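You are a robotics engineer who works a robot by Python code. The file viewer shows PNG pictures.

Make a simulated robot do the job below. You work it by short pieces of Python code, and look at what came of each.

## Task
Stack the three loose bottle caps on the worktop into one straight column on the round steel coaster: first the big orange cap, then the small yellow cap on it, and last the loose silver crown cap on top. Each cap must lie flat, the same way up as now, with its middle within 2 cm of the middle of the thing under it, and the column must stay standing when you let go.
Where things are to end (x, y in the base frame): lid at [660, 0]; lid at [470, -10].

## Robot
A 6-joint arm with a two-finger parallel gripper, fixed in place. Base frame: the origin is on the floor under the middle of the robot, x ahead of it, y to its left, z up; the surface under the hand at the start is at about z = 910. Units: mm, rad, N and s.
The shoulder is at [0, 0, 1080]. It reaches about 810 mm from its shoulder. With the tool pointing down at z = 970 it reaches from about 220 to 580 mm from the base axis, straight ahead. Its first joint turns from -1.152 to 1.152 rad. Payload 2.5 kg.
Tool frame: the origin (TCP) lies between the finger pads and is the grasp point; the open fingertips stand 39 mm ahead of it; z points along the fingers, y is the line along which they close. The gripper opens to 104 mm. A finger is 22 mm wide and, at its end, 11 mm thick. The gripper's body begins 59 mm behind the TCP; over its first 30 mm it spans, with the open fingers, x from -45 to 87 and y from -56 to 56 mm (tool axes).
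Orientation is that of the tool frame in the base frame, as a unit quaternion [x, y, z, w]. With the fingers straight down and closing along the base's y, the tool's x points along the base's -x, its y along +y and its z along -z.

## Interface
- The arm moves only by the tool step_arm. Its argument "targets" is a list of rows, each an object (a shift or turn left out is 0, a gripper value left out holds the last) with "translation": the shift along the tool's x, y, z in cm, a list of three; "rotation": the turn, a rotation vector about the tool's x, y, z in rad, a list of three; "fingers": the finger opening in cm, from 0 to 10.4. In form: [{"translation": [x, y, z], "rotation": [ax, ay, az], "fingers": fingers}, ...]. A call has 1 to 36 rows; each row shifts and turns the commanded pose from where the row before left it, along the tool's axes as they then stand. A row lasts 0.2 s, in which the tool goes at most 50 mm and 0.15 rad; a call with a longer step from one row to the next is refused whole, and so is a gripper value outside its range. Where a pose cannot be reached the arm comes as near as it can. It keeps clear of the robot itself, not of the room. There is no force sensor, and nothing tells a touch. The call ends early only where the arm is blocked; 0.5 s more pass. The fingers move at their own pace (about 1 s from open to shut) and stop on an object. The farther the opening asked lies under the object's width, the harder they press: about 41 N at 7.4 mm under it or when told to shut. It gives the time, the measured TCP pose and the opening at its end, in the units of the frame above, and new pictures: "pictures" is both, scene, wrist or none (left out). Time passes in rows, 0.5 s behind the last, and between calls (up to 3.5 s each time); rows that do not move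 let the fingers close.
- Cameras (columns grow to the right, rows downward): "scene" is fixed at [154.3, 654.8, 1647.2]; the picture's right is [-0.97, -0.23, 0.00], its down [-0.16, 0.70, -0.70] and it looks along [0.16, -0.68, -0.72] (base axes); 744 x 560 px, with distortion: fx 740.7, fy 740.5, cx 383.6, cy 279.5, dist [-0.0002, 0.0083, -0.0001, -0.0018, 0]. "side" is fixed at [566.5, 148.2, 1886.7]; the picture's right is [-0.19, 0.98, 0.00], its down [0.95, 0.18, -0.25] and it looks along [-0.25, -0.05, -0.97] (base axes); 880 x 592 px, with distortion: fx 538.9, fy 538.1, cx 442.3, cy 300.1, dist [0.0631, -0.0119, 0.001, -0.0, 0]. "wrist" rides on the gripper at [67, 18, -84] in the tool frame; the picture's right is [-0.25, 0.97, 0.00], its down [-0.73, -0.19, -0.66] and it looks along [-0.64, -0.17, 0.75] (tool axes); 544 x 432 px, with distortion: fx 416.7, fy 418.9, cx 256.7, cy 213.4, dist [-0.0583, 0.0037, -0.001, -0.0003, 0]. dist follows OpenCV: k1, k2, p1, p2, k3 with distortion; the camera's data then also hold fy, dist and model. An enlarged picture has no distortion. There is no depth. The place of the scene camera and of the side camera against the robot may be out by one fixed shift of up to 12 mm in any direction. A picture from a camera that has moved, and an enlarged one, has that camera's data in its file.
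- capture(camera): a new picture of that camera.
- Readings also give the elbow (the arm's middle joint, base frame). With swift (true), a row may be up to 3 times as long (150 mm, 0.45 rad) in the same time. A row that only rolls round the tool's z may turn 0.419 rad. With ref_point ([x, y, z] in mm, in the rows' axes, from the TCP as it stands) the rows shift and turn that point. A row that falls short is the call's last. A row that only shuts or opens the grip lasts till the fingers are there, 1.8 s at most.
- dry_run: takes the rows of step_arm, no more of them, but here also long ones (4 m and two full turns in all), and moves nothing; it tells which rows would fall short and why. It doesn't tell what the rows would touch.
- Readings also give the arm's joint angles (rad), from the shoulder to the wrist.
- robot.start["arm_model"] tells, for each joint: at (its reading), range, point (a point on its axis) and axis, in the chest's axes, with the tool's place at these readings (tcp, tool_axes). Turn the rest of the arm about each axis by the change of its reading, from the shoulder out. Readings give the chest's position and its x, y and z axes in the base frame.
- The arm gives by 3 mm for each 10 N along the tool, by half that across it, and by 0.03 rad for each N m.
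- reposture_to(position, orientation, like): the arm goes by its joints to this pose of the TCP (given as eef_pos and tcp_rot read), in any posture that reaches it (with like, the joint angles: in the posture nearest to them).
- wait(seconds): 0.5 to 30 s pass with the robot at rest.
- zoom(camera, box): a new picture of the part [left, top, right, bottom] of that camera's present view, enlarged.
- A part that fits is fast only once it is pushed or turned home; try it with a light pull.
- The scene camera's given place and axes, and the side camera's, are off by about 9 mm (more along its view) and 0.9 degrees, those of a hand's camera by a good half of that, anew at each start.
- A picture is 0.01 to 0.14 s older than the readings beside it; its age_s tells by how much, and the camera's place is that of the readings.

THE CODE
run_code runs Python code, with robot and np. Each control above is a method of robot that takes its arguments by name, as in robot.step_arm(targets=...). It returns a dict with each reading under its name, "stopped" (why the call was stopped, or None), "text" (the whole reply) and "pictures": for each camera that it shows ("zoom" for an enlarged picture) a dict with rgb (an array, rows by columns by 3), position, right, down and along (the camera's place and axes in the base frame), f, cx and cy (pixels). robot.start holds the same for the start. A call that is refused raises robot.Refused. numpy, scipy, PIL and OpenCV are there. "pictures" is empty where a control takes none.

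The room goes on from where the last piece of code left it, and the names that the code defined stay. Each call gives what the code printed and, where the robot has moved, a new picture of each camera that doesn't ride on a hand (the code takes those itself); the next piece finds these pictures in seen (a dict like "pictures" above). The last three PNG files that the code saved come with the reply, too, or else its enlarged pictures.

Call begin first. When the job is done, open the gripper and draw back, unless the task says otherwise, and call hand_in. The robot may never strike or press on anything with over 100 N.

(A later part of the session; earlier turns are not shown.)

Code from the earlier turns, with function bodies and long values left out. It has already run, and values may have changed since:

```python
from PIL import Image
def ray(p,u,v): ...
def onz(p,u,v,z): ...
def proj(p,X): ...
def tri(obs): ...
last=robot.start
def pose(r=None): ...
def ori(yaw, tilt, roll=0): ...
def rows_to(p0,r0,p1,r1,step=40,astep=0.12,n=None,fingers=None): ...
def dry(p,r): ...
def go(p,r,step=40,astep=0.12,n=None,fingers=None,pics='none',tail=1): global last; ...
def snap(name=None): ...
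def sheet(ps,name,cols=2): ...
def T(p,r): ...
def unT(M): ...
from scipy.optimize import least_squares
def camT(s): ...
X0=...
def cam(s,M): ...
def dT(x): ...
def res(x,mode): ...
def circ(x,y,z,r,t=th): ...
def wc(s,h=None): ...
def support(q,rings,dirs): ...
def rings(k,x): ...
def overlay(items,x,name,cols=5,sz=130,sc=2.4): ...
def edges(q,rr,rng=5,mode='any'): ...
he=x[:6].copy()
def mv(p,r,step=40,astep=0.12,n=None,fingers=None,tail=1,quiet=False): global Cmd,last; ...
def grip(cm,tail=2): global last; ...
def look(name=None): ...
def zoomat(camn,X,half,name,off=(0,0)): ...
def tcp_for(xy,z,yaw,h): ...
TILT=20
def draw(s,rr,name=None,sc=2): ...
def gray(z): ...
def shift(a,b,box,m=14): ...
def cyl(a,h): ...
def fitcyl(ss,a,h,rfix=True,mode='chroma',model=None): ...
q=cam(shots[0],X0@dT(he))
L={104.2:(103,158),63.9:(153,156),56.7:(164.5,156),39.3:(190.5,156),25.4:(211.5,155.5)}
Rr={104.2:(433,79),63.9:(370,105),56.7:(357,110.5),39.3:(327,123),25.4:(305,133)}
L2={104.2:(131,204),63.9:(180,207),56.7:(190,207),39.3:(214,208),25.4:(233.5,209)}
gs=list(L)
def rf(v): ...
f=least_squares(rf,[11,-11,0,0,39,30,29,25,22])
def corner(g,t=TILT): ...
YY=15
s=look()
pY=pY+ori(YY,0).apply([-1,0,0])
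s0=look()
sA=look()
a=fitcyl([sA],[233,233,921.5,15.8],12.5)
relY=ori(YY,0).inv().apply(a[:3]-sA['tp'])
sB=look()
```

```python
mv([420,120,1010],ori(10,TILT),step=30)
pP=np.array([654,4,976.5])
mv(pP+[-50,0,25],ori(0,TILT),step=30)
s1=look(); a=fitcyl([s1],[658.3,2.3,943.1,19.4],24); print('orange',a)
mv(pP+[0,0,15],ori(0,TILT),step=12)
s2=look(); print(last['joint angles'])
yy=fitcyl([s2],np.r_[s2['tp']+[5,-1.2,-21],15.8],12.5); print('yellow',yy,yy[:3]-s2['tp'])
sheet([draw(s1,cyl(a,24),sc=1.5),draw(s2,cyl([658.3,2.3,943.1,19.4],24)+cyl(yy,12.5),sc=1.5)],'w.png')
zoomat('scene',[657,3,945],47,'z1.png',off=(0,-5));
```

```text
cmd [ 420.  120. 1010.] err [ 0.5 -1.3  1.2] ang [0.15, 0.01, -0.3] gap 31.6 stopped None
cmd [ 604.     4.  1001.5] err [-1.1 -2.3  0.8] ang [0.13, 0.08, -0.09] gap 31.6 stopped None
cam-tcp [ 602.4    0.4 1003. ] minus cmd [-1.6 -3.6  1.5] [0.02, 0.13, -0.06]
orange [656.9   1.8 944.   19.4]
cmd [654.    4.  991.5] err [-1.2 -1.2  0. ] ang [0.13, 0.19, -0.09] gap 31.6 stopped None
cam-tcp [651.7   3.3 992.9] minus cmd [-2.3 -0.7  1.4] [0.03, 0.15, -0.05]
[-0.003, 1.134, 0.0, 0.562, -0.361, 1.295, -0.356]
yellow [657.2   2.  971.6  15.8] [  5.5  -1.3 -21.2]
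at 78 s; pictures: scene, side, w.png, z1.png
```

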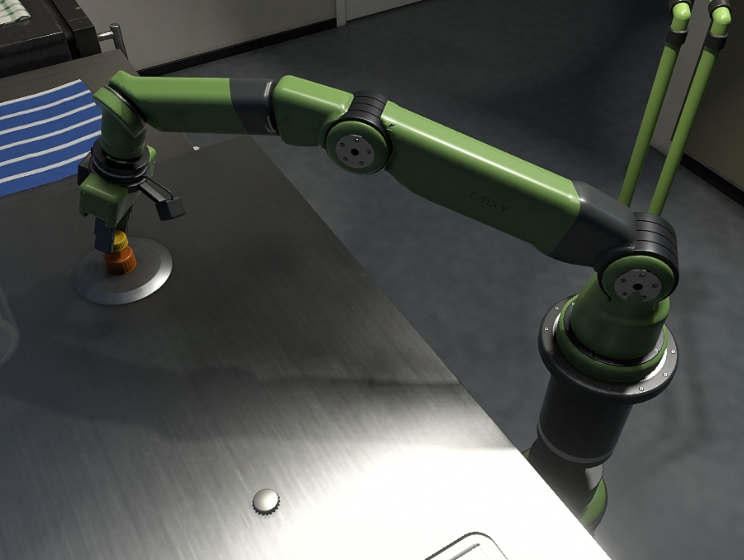

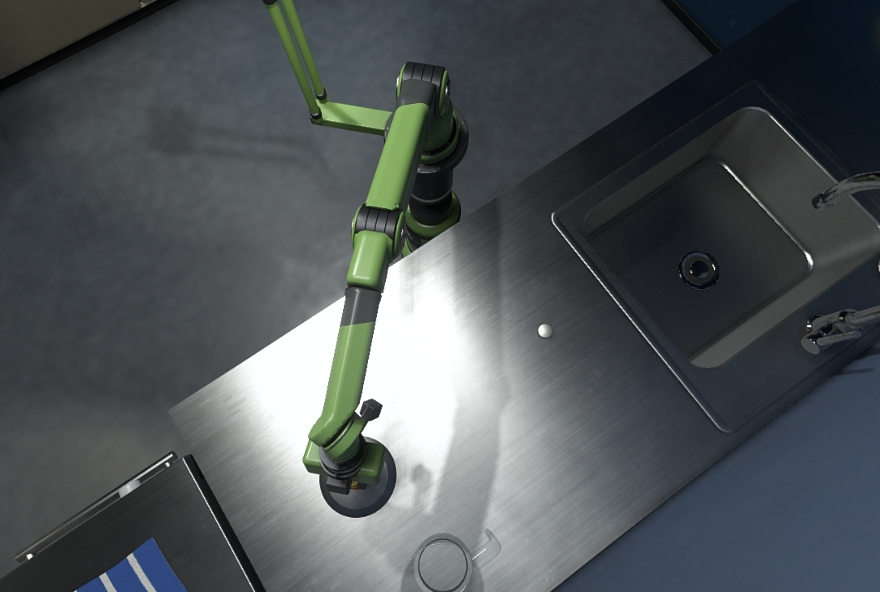

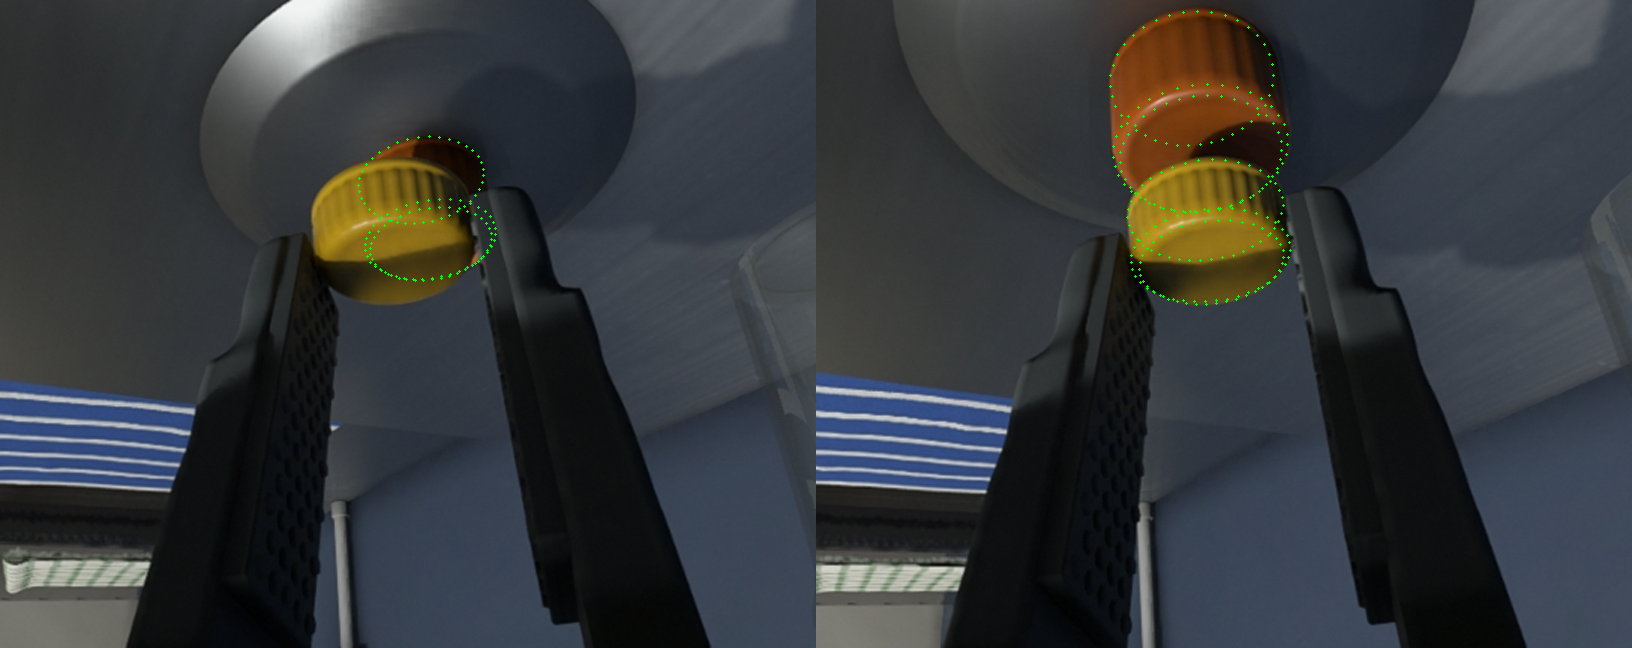

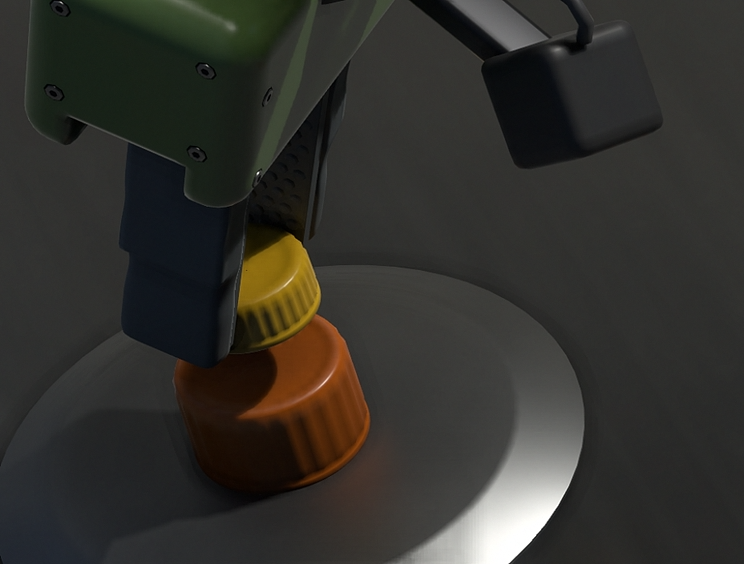

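```python
pP=pP+[0.8,0.3,0]
mv(pP+[0,0,4],ori(0,TILT),step=4,tail=2)
s=look(); pw=gray(s)
for dz in (2.5,1,-0.5,-2):
    mv(pP+[0,0,dz],ori(0,TILT),quiet=True,tail=2)
    s=snap(); gw=gray(s)
    sh=shift(pw,gw,(205,25,320,70),9)
    print(dz,last['eef_pos'],'held',shift(pw,gw,(225,120,305,180),6),'orange',sh); pw=gw
    if abs(sh[1])<0.6: break
Image.fromarray(s['rgb']).save('w.png')
zoomat('scene',[657,3,945],47,'z1.png',off=(0,-5));
```

```text
cmd [654.8   4.3 980.5] err [-0.4 -1.   1.2] ang [0.25, 0.08, -0.07] gap 31.6 stopped None
cam-tcp [653.7   2.4 981.2] minus cmd [-1.1 -1.9  0.7] [0.01, 0.18, -0.18]
2.5 [654.2, 3.2, 979.9] held [0.01, 0.07] orange [0.43, 2.56]
1 [654.8, 5.1, 977.0] held [-0.0, -0.03] orange [0.85, 4.48]
-0.5 [654.2, 2.2, 976.3] held [-0.0, 0.01] orange [0.43, 2.68]
-2 [653.9, 2.7, 974.1] held [-0.01, -0.01] orange [0.65, 4.08]
at 82 s; pictures: scene, side, w.png, z1.png
```

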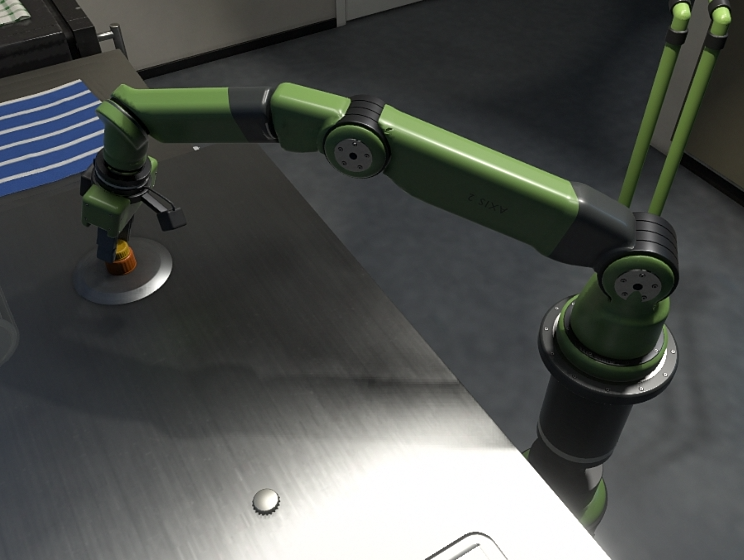

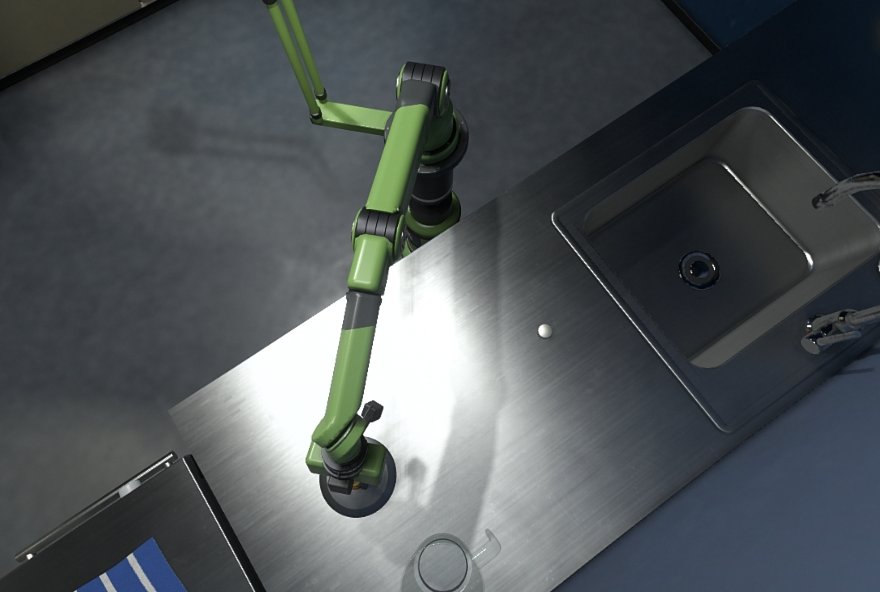

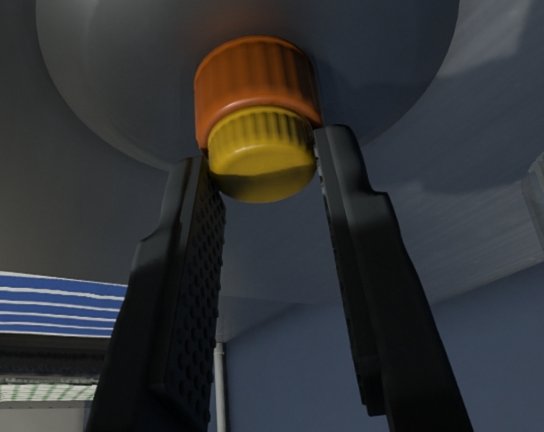

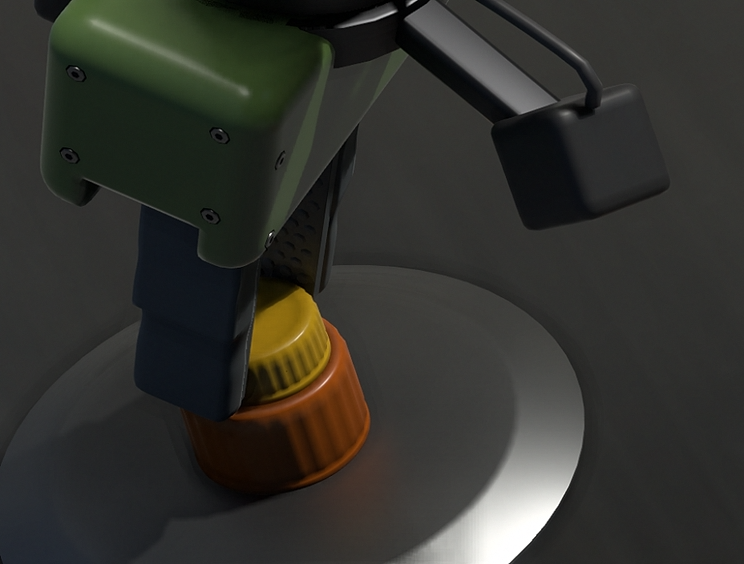

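```python
for dz in (-3,-4):
    mv(pP+[0,0,dz],ori(0,TILT),quiet=True,tail=2)
    s=snap(); gw=gray(s)
    sh=shift(pw,gw,(205,25,320,70),9)
    print(dz,last['eef_pos'],'held',shift(pw,gw,(225,120,305,180),6),'orange',sh); pw=gw
    if abs(sh[1])<0.6: break
z=robot.zoom(camera='wrist',box=[150,20,390,210])['pictures']['zoom']; Image.fromarray(z['rgb']).save('z2.png')
zoomat('scene',[657,3,945],47,'z1.png',off=(0,-5));
```

```text
-3 [653.8, 2.7, 974.1] held [0.0, 0.01] orange [0.01, 0.01]
at 83 s; pictures: scene, side, z2.png, z1.png
```

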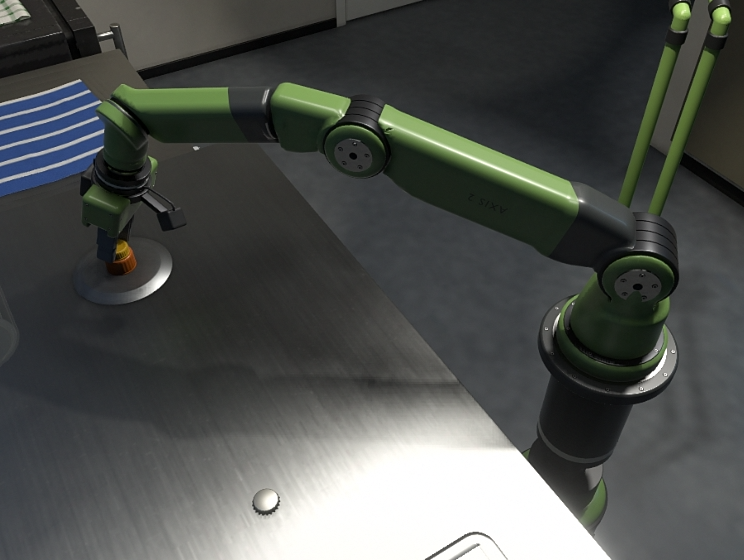

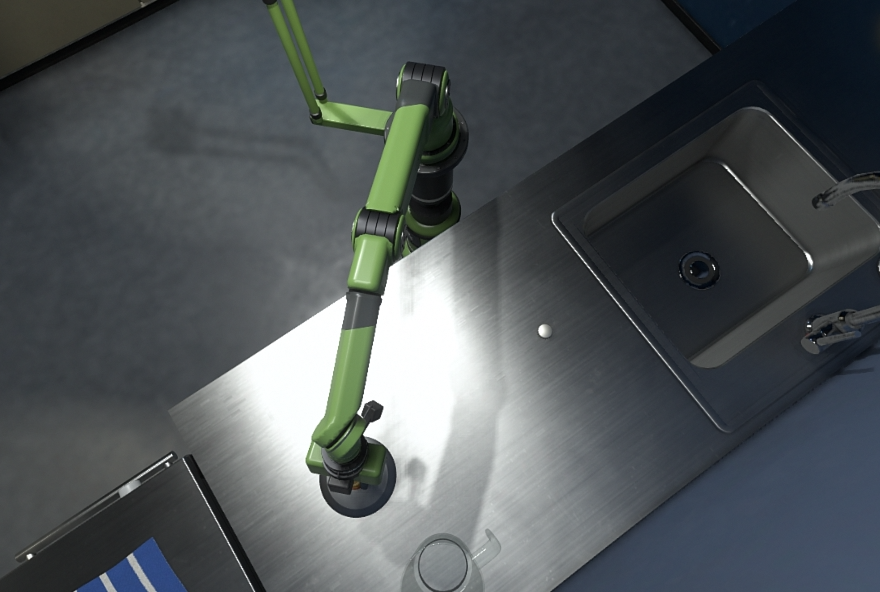

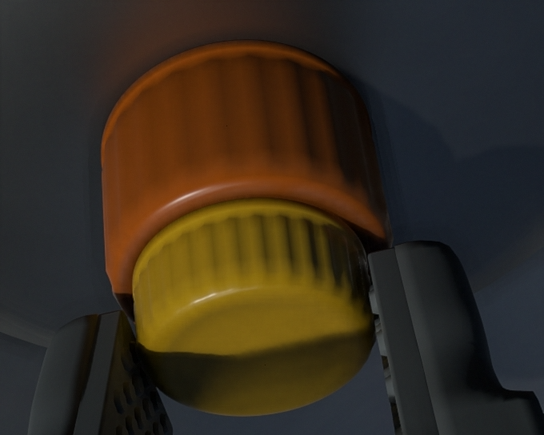

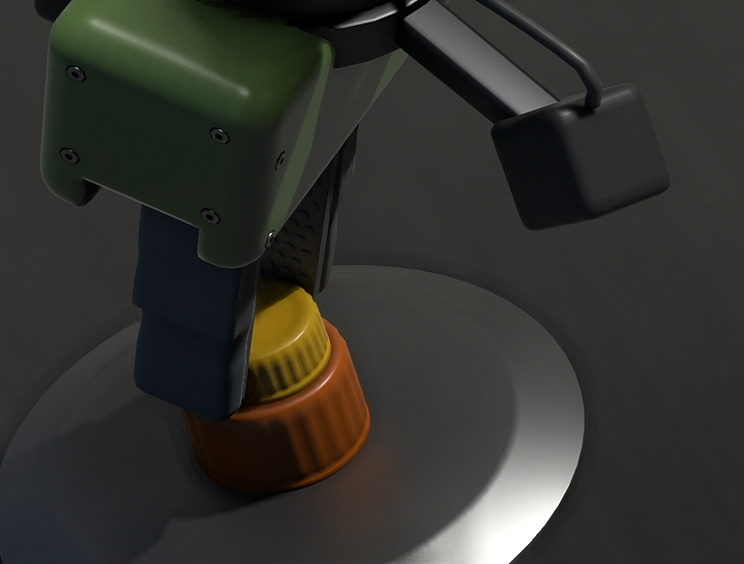

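```python
mv(pP+[0,0,-2],ori(0,TILT),tail=2)
grip(3.5); grip(4.1)
s1=look()
mv(pP+[0,0,6],ori(0,TILT),step=4)
mv(pP+[-3,0,22],ori(0,TILT),step=8)
s2=look()
mv([600,0,1020],ori(0,12),step=20)
grip(7)
s3=look()
def stack(a,h): return [(a[0],a[1],a[2]-1.5,a[3]-.3),(a[0],a[1],a[2],a[3]-1.8),(a[0],a[1],a[2]-h,a[3])]
sheet([s1,s2,s3],'w.png',3)
zoomat('scene',[657,3,945],47,'z1.png',off=(0,-5));
zoomat('side',[657,3,925],50,'z2.png',off=(0,0));
```

```text
cmd [654.8   4.3 974.5] err [-0.9 -1.6 -0.4] ang [0.13, 0.08, -0.09] gap 31.6 stopped None
gap 34.3 pos [653.8, 2.7, 974.1] None
gap 40.5 pos [653.9, 2.7, 974.1] None
cam-tcp [654.2   1.9 975. ] minus cmd [-0.6 -2.4  0.5] [0.12, 0.09, -0.06]
cmd [654.8   4.3 982.5] err [-0.2 -0.2  1.4] ang [0.25, 0.08, -0.07] gap 40.5 stopped None
cmd [651.8   4.3 998.5] err [-1.1 -1.   1. ] ang [0.13, 0.08, -0.09] gap 40.5 stopped None
cam-tcp [ 649.3    2.9 1000. ] minus cmd [-2.5 -1.4  1.5] [0.08, 0.21, -0.15]
cmd [ 600.    0. 1020.] err [-1.2 -2.8  1.8] ang [0.13, -0.17, -0.1] gap 40.5 stopped None
gap 69.2 pos [598.9, -2.8, 1021.7] None
cam-tcp [ 598.4   -3.  1020.7] minus cmd [-1.6 -3.   0.7] [0.1, 0.03, -0.14]
at 90 s; pictures: scene, side, w.png, z1.png, z2.png
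```

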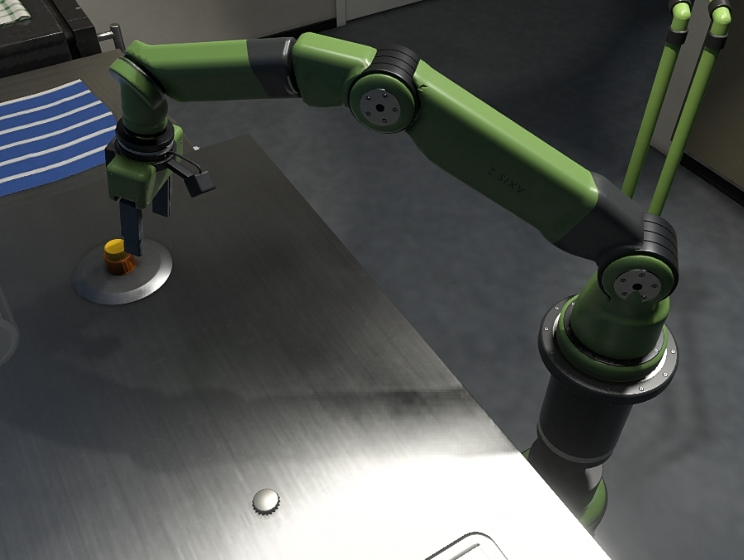

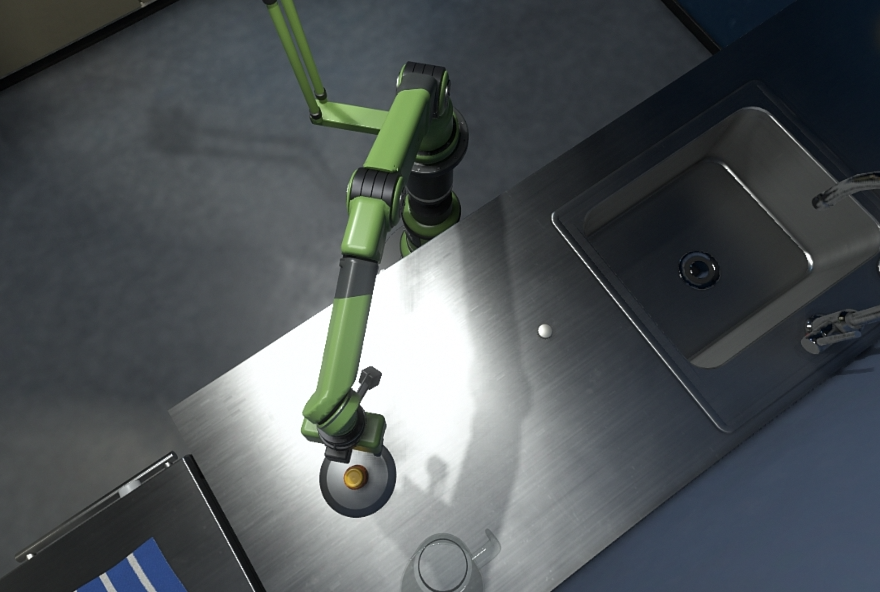

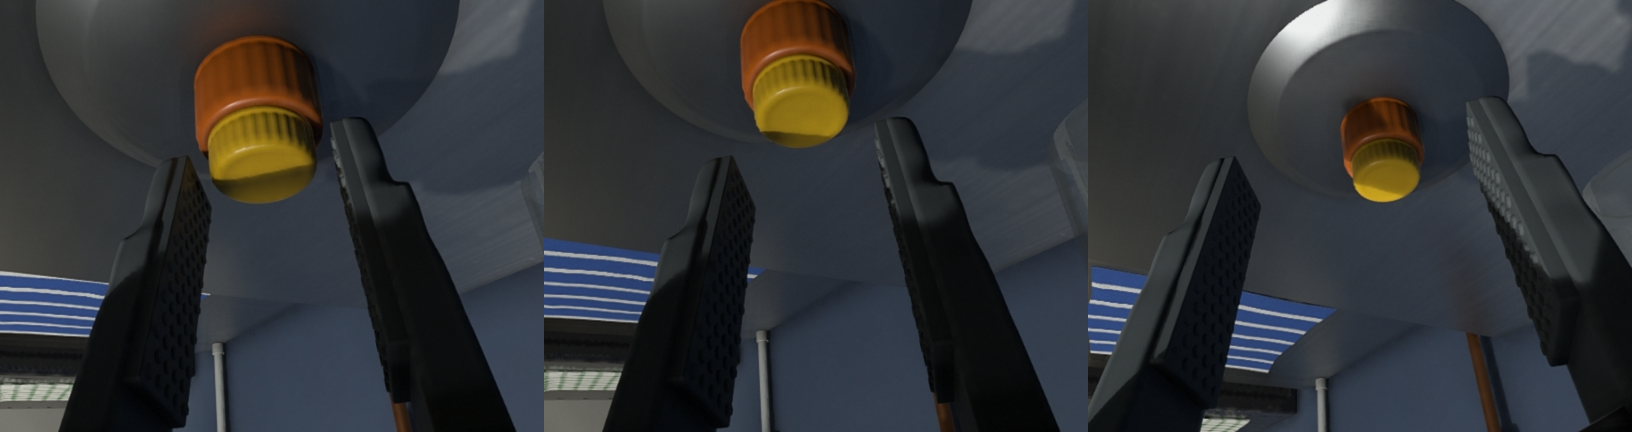

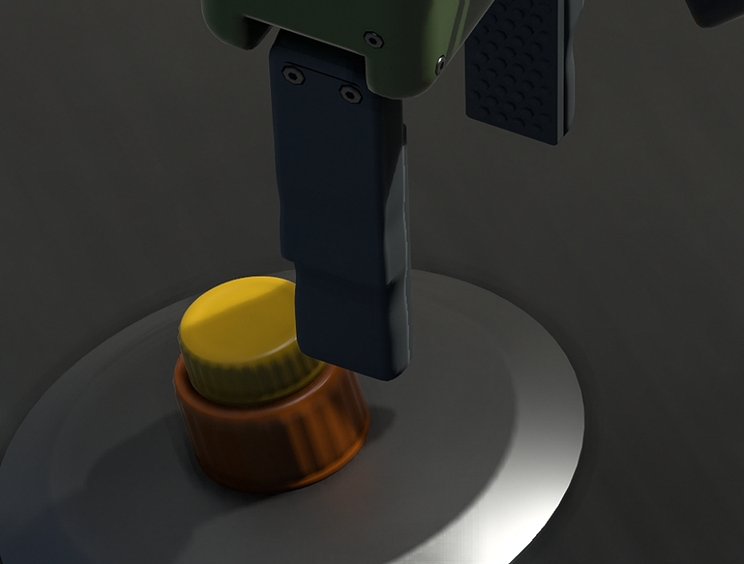

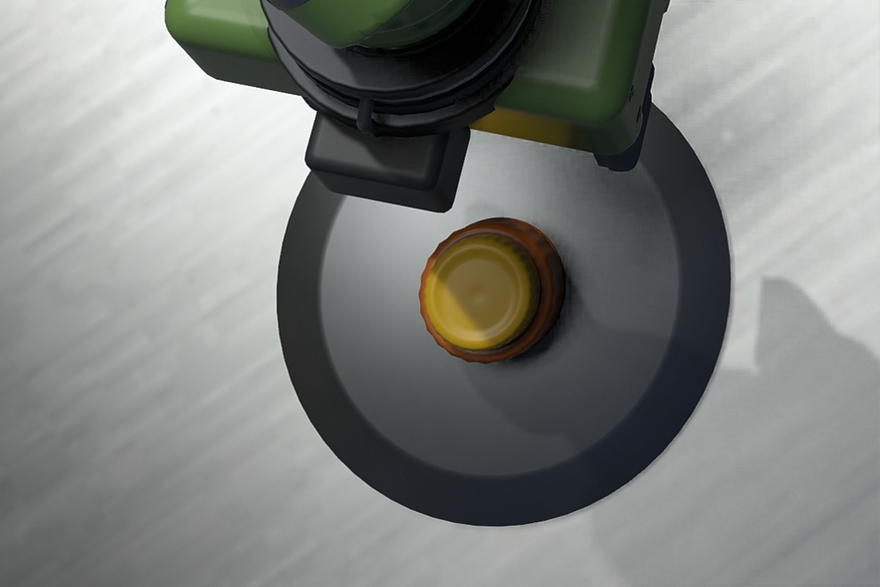

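```python
def edgesY(q,rr,rng,mode):
    q=dict(q); im=q['rgb'].astype(float); g=np.clip(im[...,1]-im[...,2],0,255)/np.maximum(im[...,0],25)*200
    q['rgb']=np.stack([g,g*0,g*0],2); return _edges(q,rr,rng,'chroma')
_edges=edges
def fitY(ss,a):
    global edges
    edges=edgesY
    try: return fitcyl(ss,a,12.5)
    finally: edges=_edges
sY=[s1,s2,s3]
for s in sY: print(fitY([s],[658.5,1.5,954.5,15.8]))
mv([520,100,1030],ori(15,15),step=35)
YC=40
pC=tcp_for([346.1,289.3],938.5,YC,1.2)
mv(pC+[0,0,50],ori(YC,TILT),fingers=4.1,step=35)
s4=look()
mv(pC+[0,0,14],ori(YC,TILT),step=12)
s5=look(); print(last['joint angles'])
cr=lambda a:[(a[0],a[1],a[2],13.1),(a[0],a[1],a[2]-5.2,16)]
sheet([draw(s,cr([346.1,289.3,914.5]),sc=1.5) for s in (s4,s5)],'w.png')
z=robot.zoom(camera='wrist',box=[150,40,390,230])['pictures']['zoom']; Image.fromarray(z['rgb']).save('z2.png')
zoomat('scene',[346,289,925],47,'z1.png',off=(0,0));
```

```text
[658.3   0.8 954.5  15.8]
[656.1   1.8 955.5  15.8]
[655.5   1.2 956.9  15.8]
cmd [ 520.  100. 1030.] err [-2.   0.5  1.7] ang [-0.12, -0.08, 0.05] gap 69.2 stopped None
cmd [345.2 288.5 988.5] err [-1.6  1.9  2.1] ang [-0.03, 0.17, -0.47] gap 40.7 stopped None
cam-tcp [344.2 288.3 991.5] minus cmd [-1.  -0.2  3. ] [-0.16, 0.21, -0.27]
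cmd [345.2 288.5 952.5] err [-0.3 -1.2  1.4] ang [0.08, 0.2, -0.45] gap 40.7 stopped None
cam-tcp [343.8 287.6 955. ] minus cmd [-1.4 -1.   2.5] [0.02, 0.28, -0.39]
[-0.695, 0.541, 0.0, 1.95, -0.084, 0.353, -0.089]
at 94 s; pictures: scene, side, w.png, z2.png, z1.png
```

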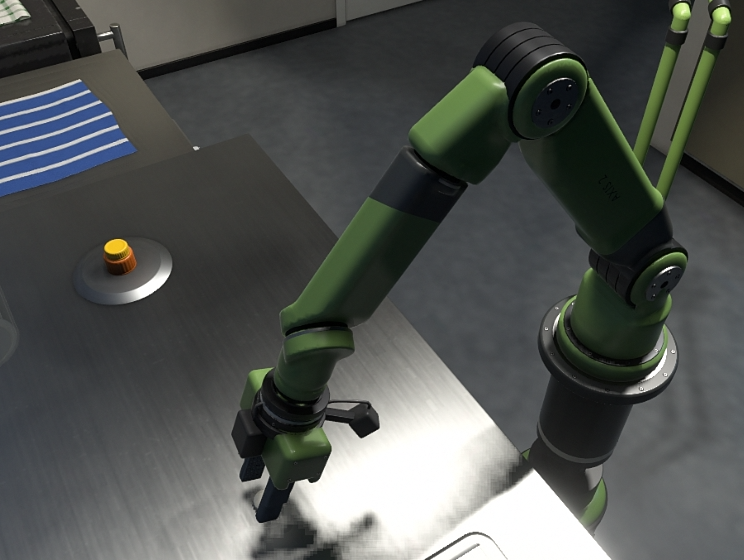

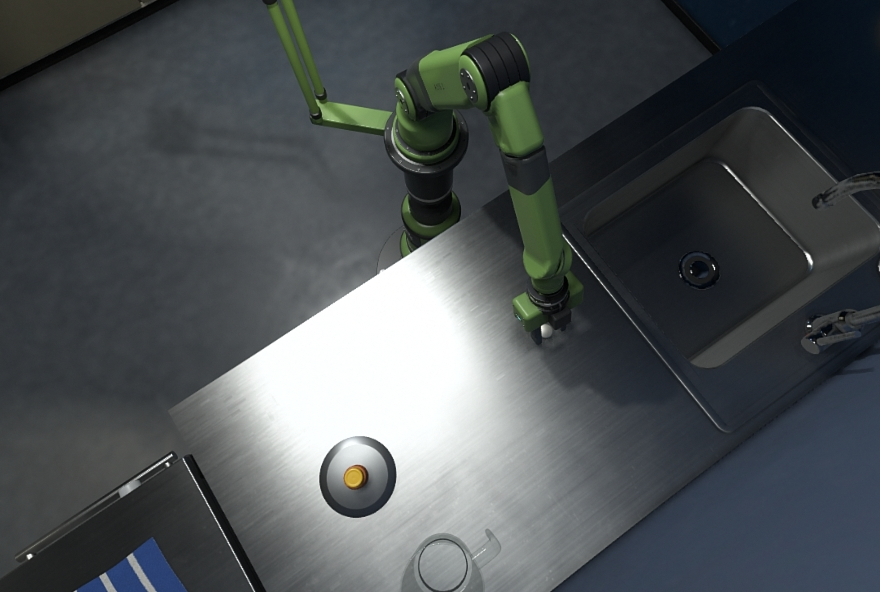

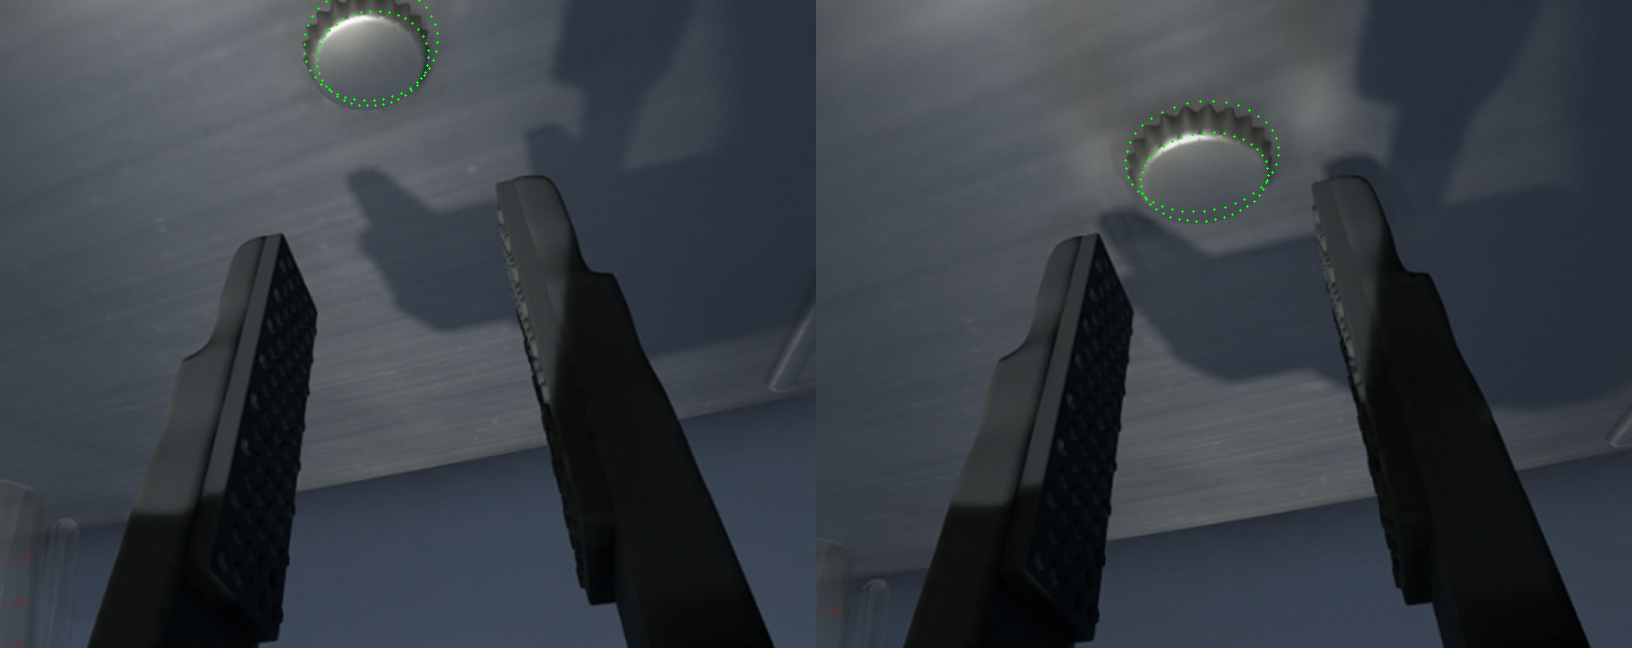

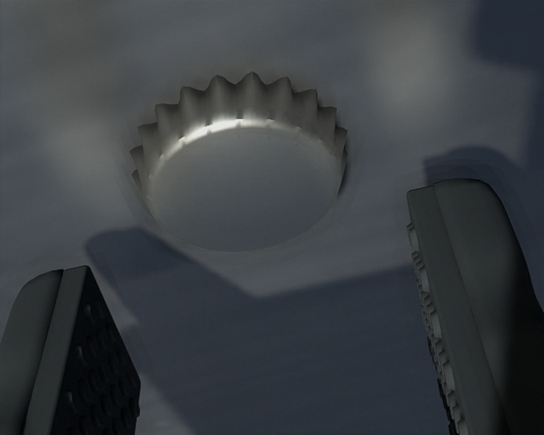

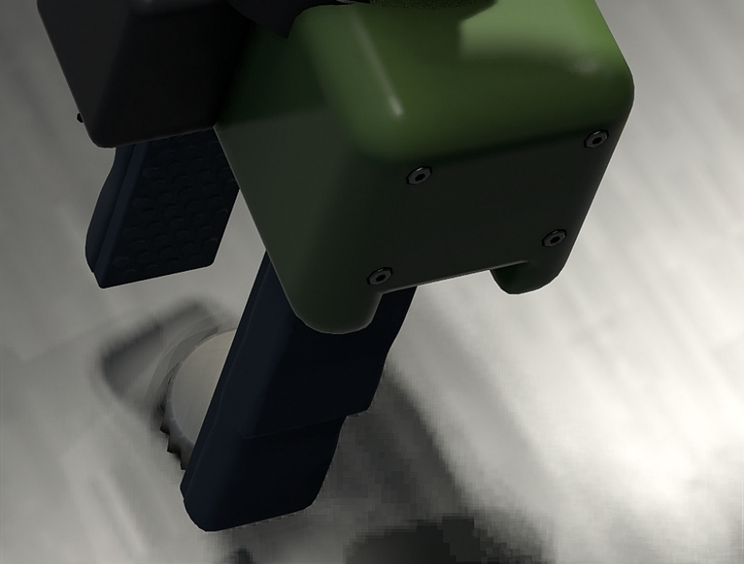

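```python
pC=pC+ori(YC,0).apply([-1.3,0,0])
mv(pC+[0,0,3],ori(YC,TILT),step=4,tail=2)
s=look(); pw=gray(s)
for dz in (1.5,0,-1,-2,-3,-4):
    mv(pC+[0,0,dz],ori(YC,TILT),quiet=True,tail=2)
    s=snap(); gw=gray(s)
    sh=shift(pw,gw,(215,85,310,150),9)
    print(dz,last['eef_pos'],'crown',sh); pw=gw
    if abs(sh[1])<0.5: break
s=look()
draw(s,cr([346.1,289.3,914.5]),'w.png')
z=robot.zoom(camera='wrist',box=[150,40,390,230])['pictures']['zoom']; Image.fromarray(z['rgb']).save('z2.png')
zoomat('scene',[346,289,925],47,'z1.png',off=(0,10));
```

```text
cmd [346.2 289.4 941.5] err [2.1 0.1 1.8] ang [0.08, 0.2, -0.45] gap 40.7 stopped None
cam-tcp [346.3 288.  944.3] minus cmd [ 0.2 -1.4  2.8] [-0.06, 0.21, -0.34]
1.5 [347.0, 288.6, 943.1] crown [-0.92, 5.61]
0 [346.9, 289.2, 941.5] crown [0.82, 5.87]
-1 [346.7, 289.6, 941.3] crown [-1.71, 0.81]
-2 [346.7, 289.4, 941.2] crown [0.63, 0.05]
cam-tcp [346.1 288.5 940.5] minus cmd [-0.1 -0.9  4. ] [-0.11, 0.12, -0.31]
at 98 s; pictures: scene, side, w.png, z2.png, z1.png
```

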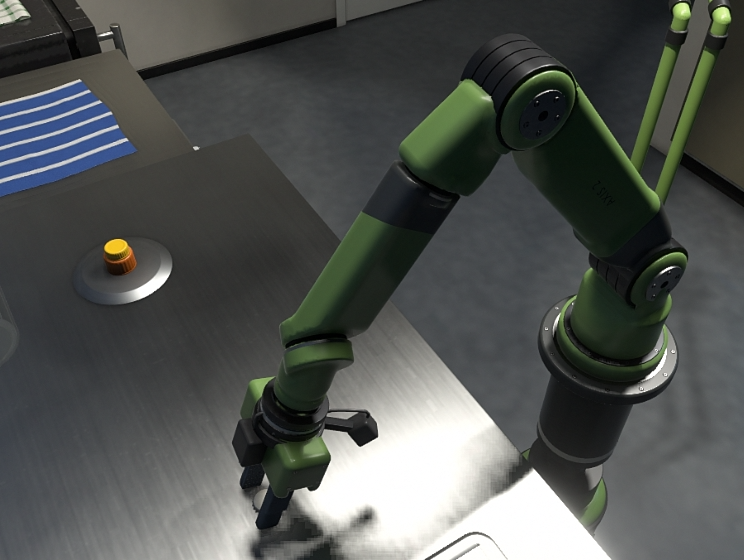

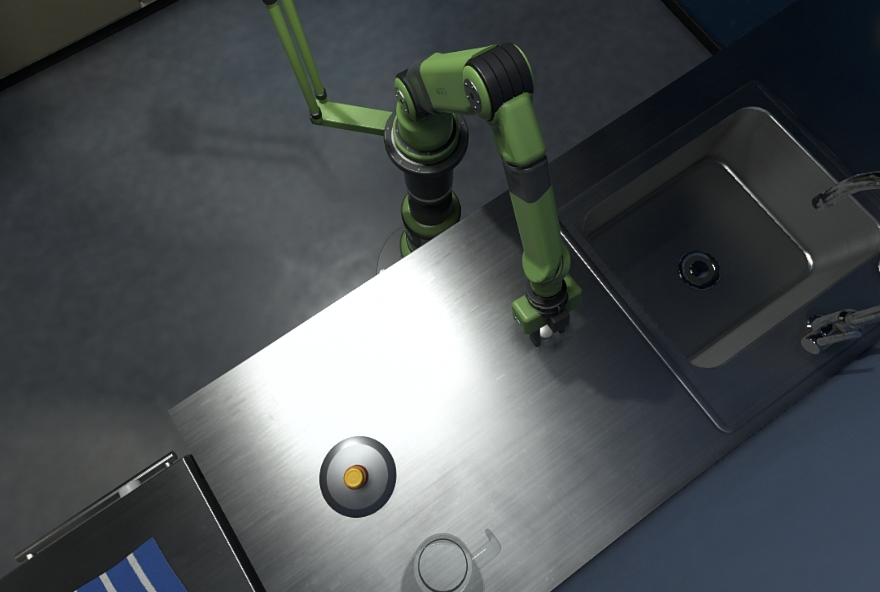

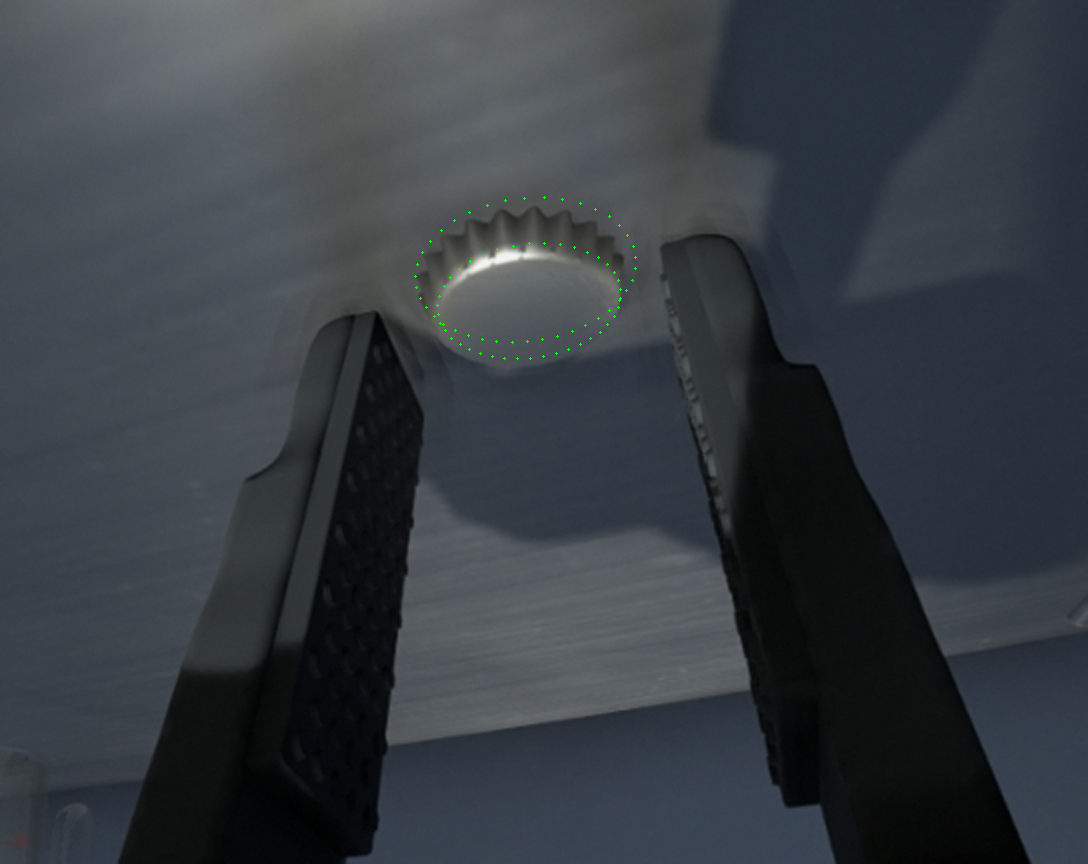

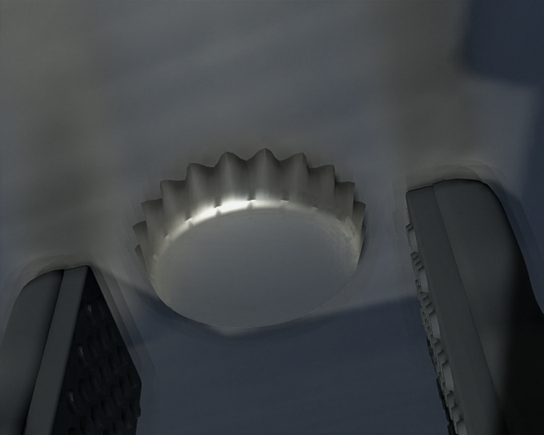

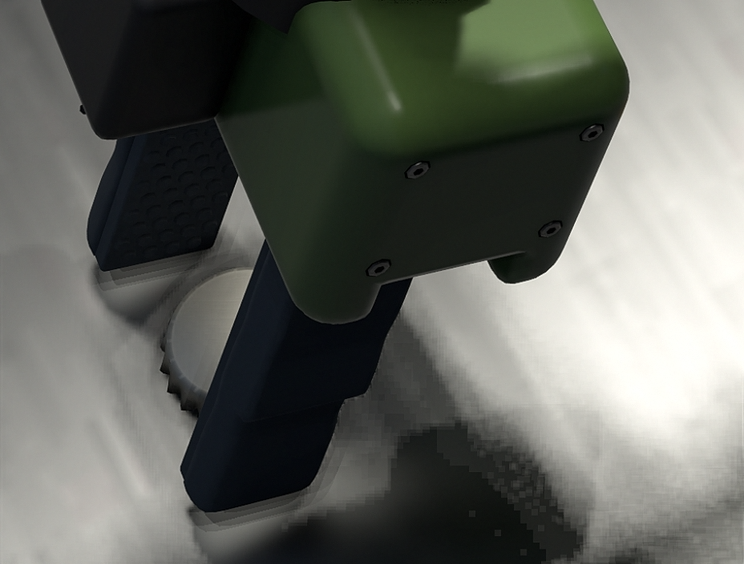

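```python
def zcam(z,s):
    # zoom picture with camera pose in a level frame at the TCP
    M=T(np.zeros(3),ori(0,TILT))@X0@dT(he); q=cam(z,M); q['dist']=np.zeros(5); q['fy']=z.get('fy',z['f']); return q
qz=zcam(z,s)
g=40.7; zt=20.44+.179*g
cL=ori(0,TILT).apply([11.3,-.7-g/2-.8,zt]); cR=ori(0,TILT).apply([11.3,-.7+g/2+.8,zt])
print(cL,cR,proj(qz,[cL,cR]))
print('corners',onz(qz,90,265,cL[2]),onz(qz,406,191,cL[2]))
pts=np.array([onz(qz,u,v,cL[2]+0.3) for u,v in [(266,148),(228,153),(303,153),(193,164),(331,165),(162,181),(353,182),(143,203),(366,204),(134,228)]])
f=least_squares(lambda c:np.hypot(pts[:,0]-c[0],pts[:,1]-c[1])-c[2],[0,0,15]); print(f.x,f.fun)
top=np.array([(150,270),(161,297),(190,318),(240,329),(290,319),(330,296),(355,262),(340,222),(290,203),(250,200),(200,212),(165,240)])
for hh in (5,6,7):
    pts=np.array([onz(qz,u,v,cL[2]+hh) for u,v in top]); f=least_squares(lambda c:np.hypot(pts[:,0]-c[0],pts[:,1]-c[1])-c[2],[0,0,15]); print(hh,f.x)
```

```text
[ -1.1 -21.9 -29.9] [ -1.1  20.5 -29.9] [[ 87.7 265.3]
 [406.7 191.3]]
corners [ -1.1 -21.5 -29.9] [ -1.2  20.4 -29.9]
[-0.4  0.2 15. ] [ 0.1 -0.1  0.1 -0.1 -0.1  0.1 -0.1  0.   0.1 -0. ]
5 [ 1.  -0.3 13.1]
6 [-0.3 -0.1 12.9]
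7 [-1.7  0.1 12.7]
at 98 s; pictures: none, as the robot has not moved
```

```python
mv(pC+[0,0,1.5],ori(YC,TILT),quiet=True)
pC=pC+ori(YC,0).apply([1.3,0.6,0])
mv(pC+[0,0,1.5],ori(YC,TILT),quiet=True)
mv(pC+[0,0,-1.9],ori(YC,TILT),n=2,tail=2)
def wz(): return robot.zoom(camera='wrist',box=[150,40,390,230])['pictures']['zoom']
za=wz()
grip(3.3,2); zb=wz()
grip(2.4,3); zc=wz()
sC=look()
sheet([za,zb,zc],'w.png',3)
zoomat('scene',[346,289,925],47,'z1.png',off=(0,10));
```

```text
cmd [344.8 289.  936.6] err [-0.4 -1.1  2.9] ang [0.08, 0.2, -0.45] gap 40.7 stopped None
gap 33.3 pos [344.7, 287.8, 937.6] None
gap 30.6 pos [345.1, 288.7, 938.4] None
cam-tcp [344.7 288.6 938.6] minus cmd [-0.1 -0.4  2. ] [-0.19, 0.12, -0.17]
at 103 s; pictures: scene, side, w.png, z1.png
```

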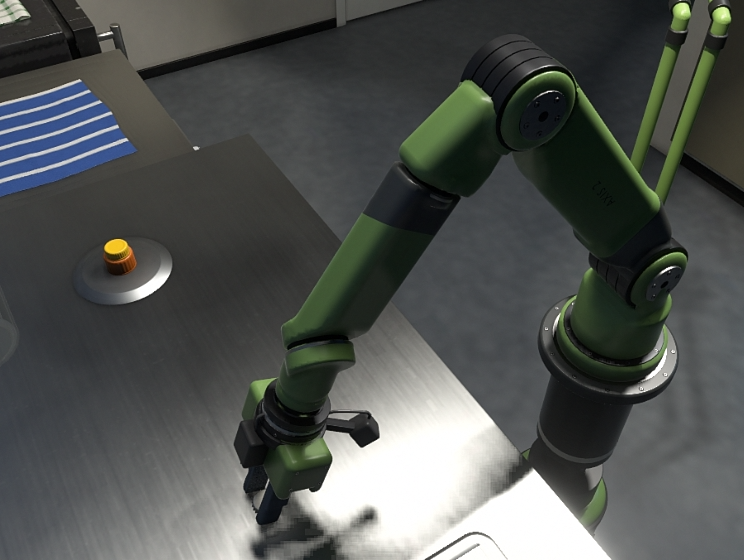

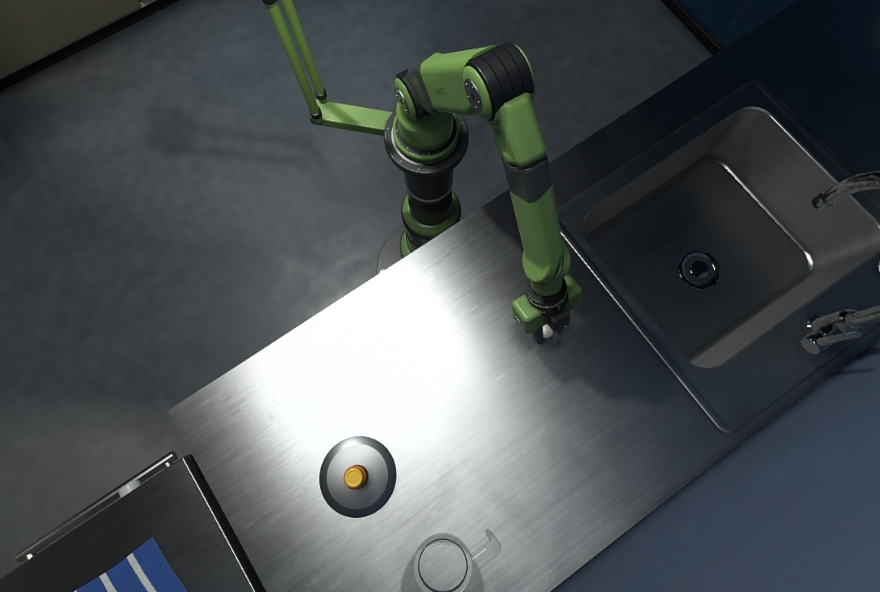

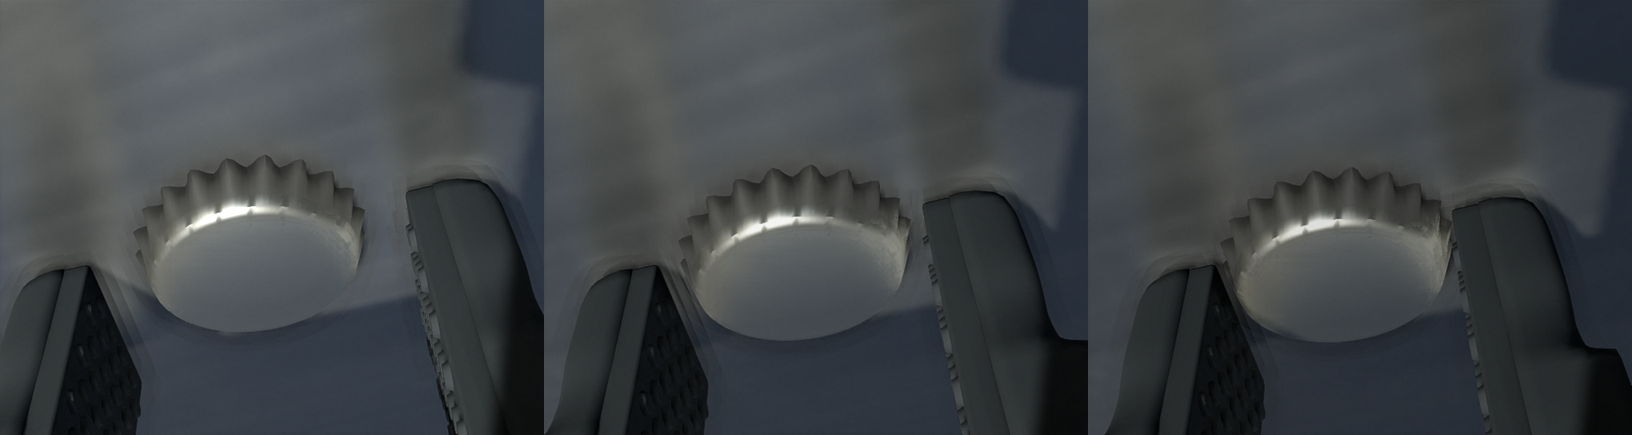

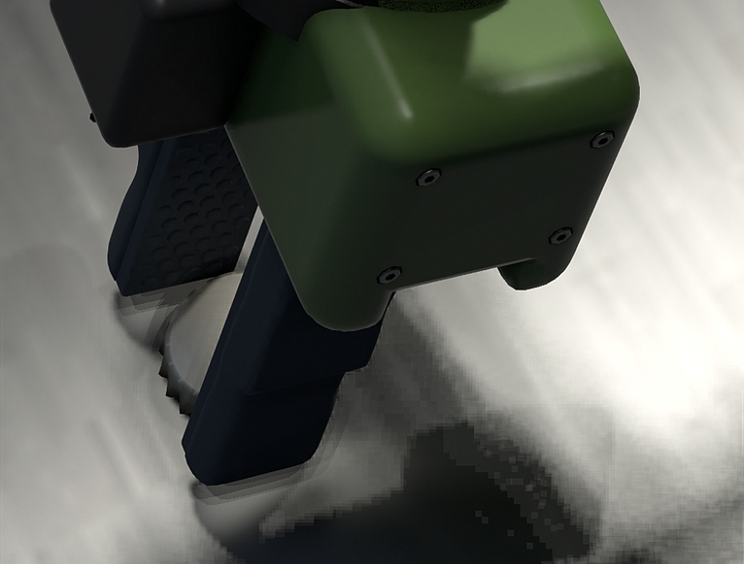

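```python
mv(pC+[0,0,6],ori(YC,TILT),step=2.5); za=wz()
mv(pC+[0,0,40],ori(YC,TILT),step=10); zb=wz()
sheet([zc,za,zb],'w.png',3)
zoomat('scene',[346,289,950],47,'z1.png',off=(0,10));
```

```text
cmd [344.8 289.  944.5] err [0.  0.9 2.5] ang [-0.1, 0.24, -0.21] gap 30.6 stopped None
cmd [344.8 289.  978.5] err [ 0.7 -0.1  2.6] ang [-0.06, 0.13, -0.22] gap 30.6 stopped None
at 105 s; pictures: scene, side, w.png, z1.png
```

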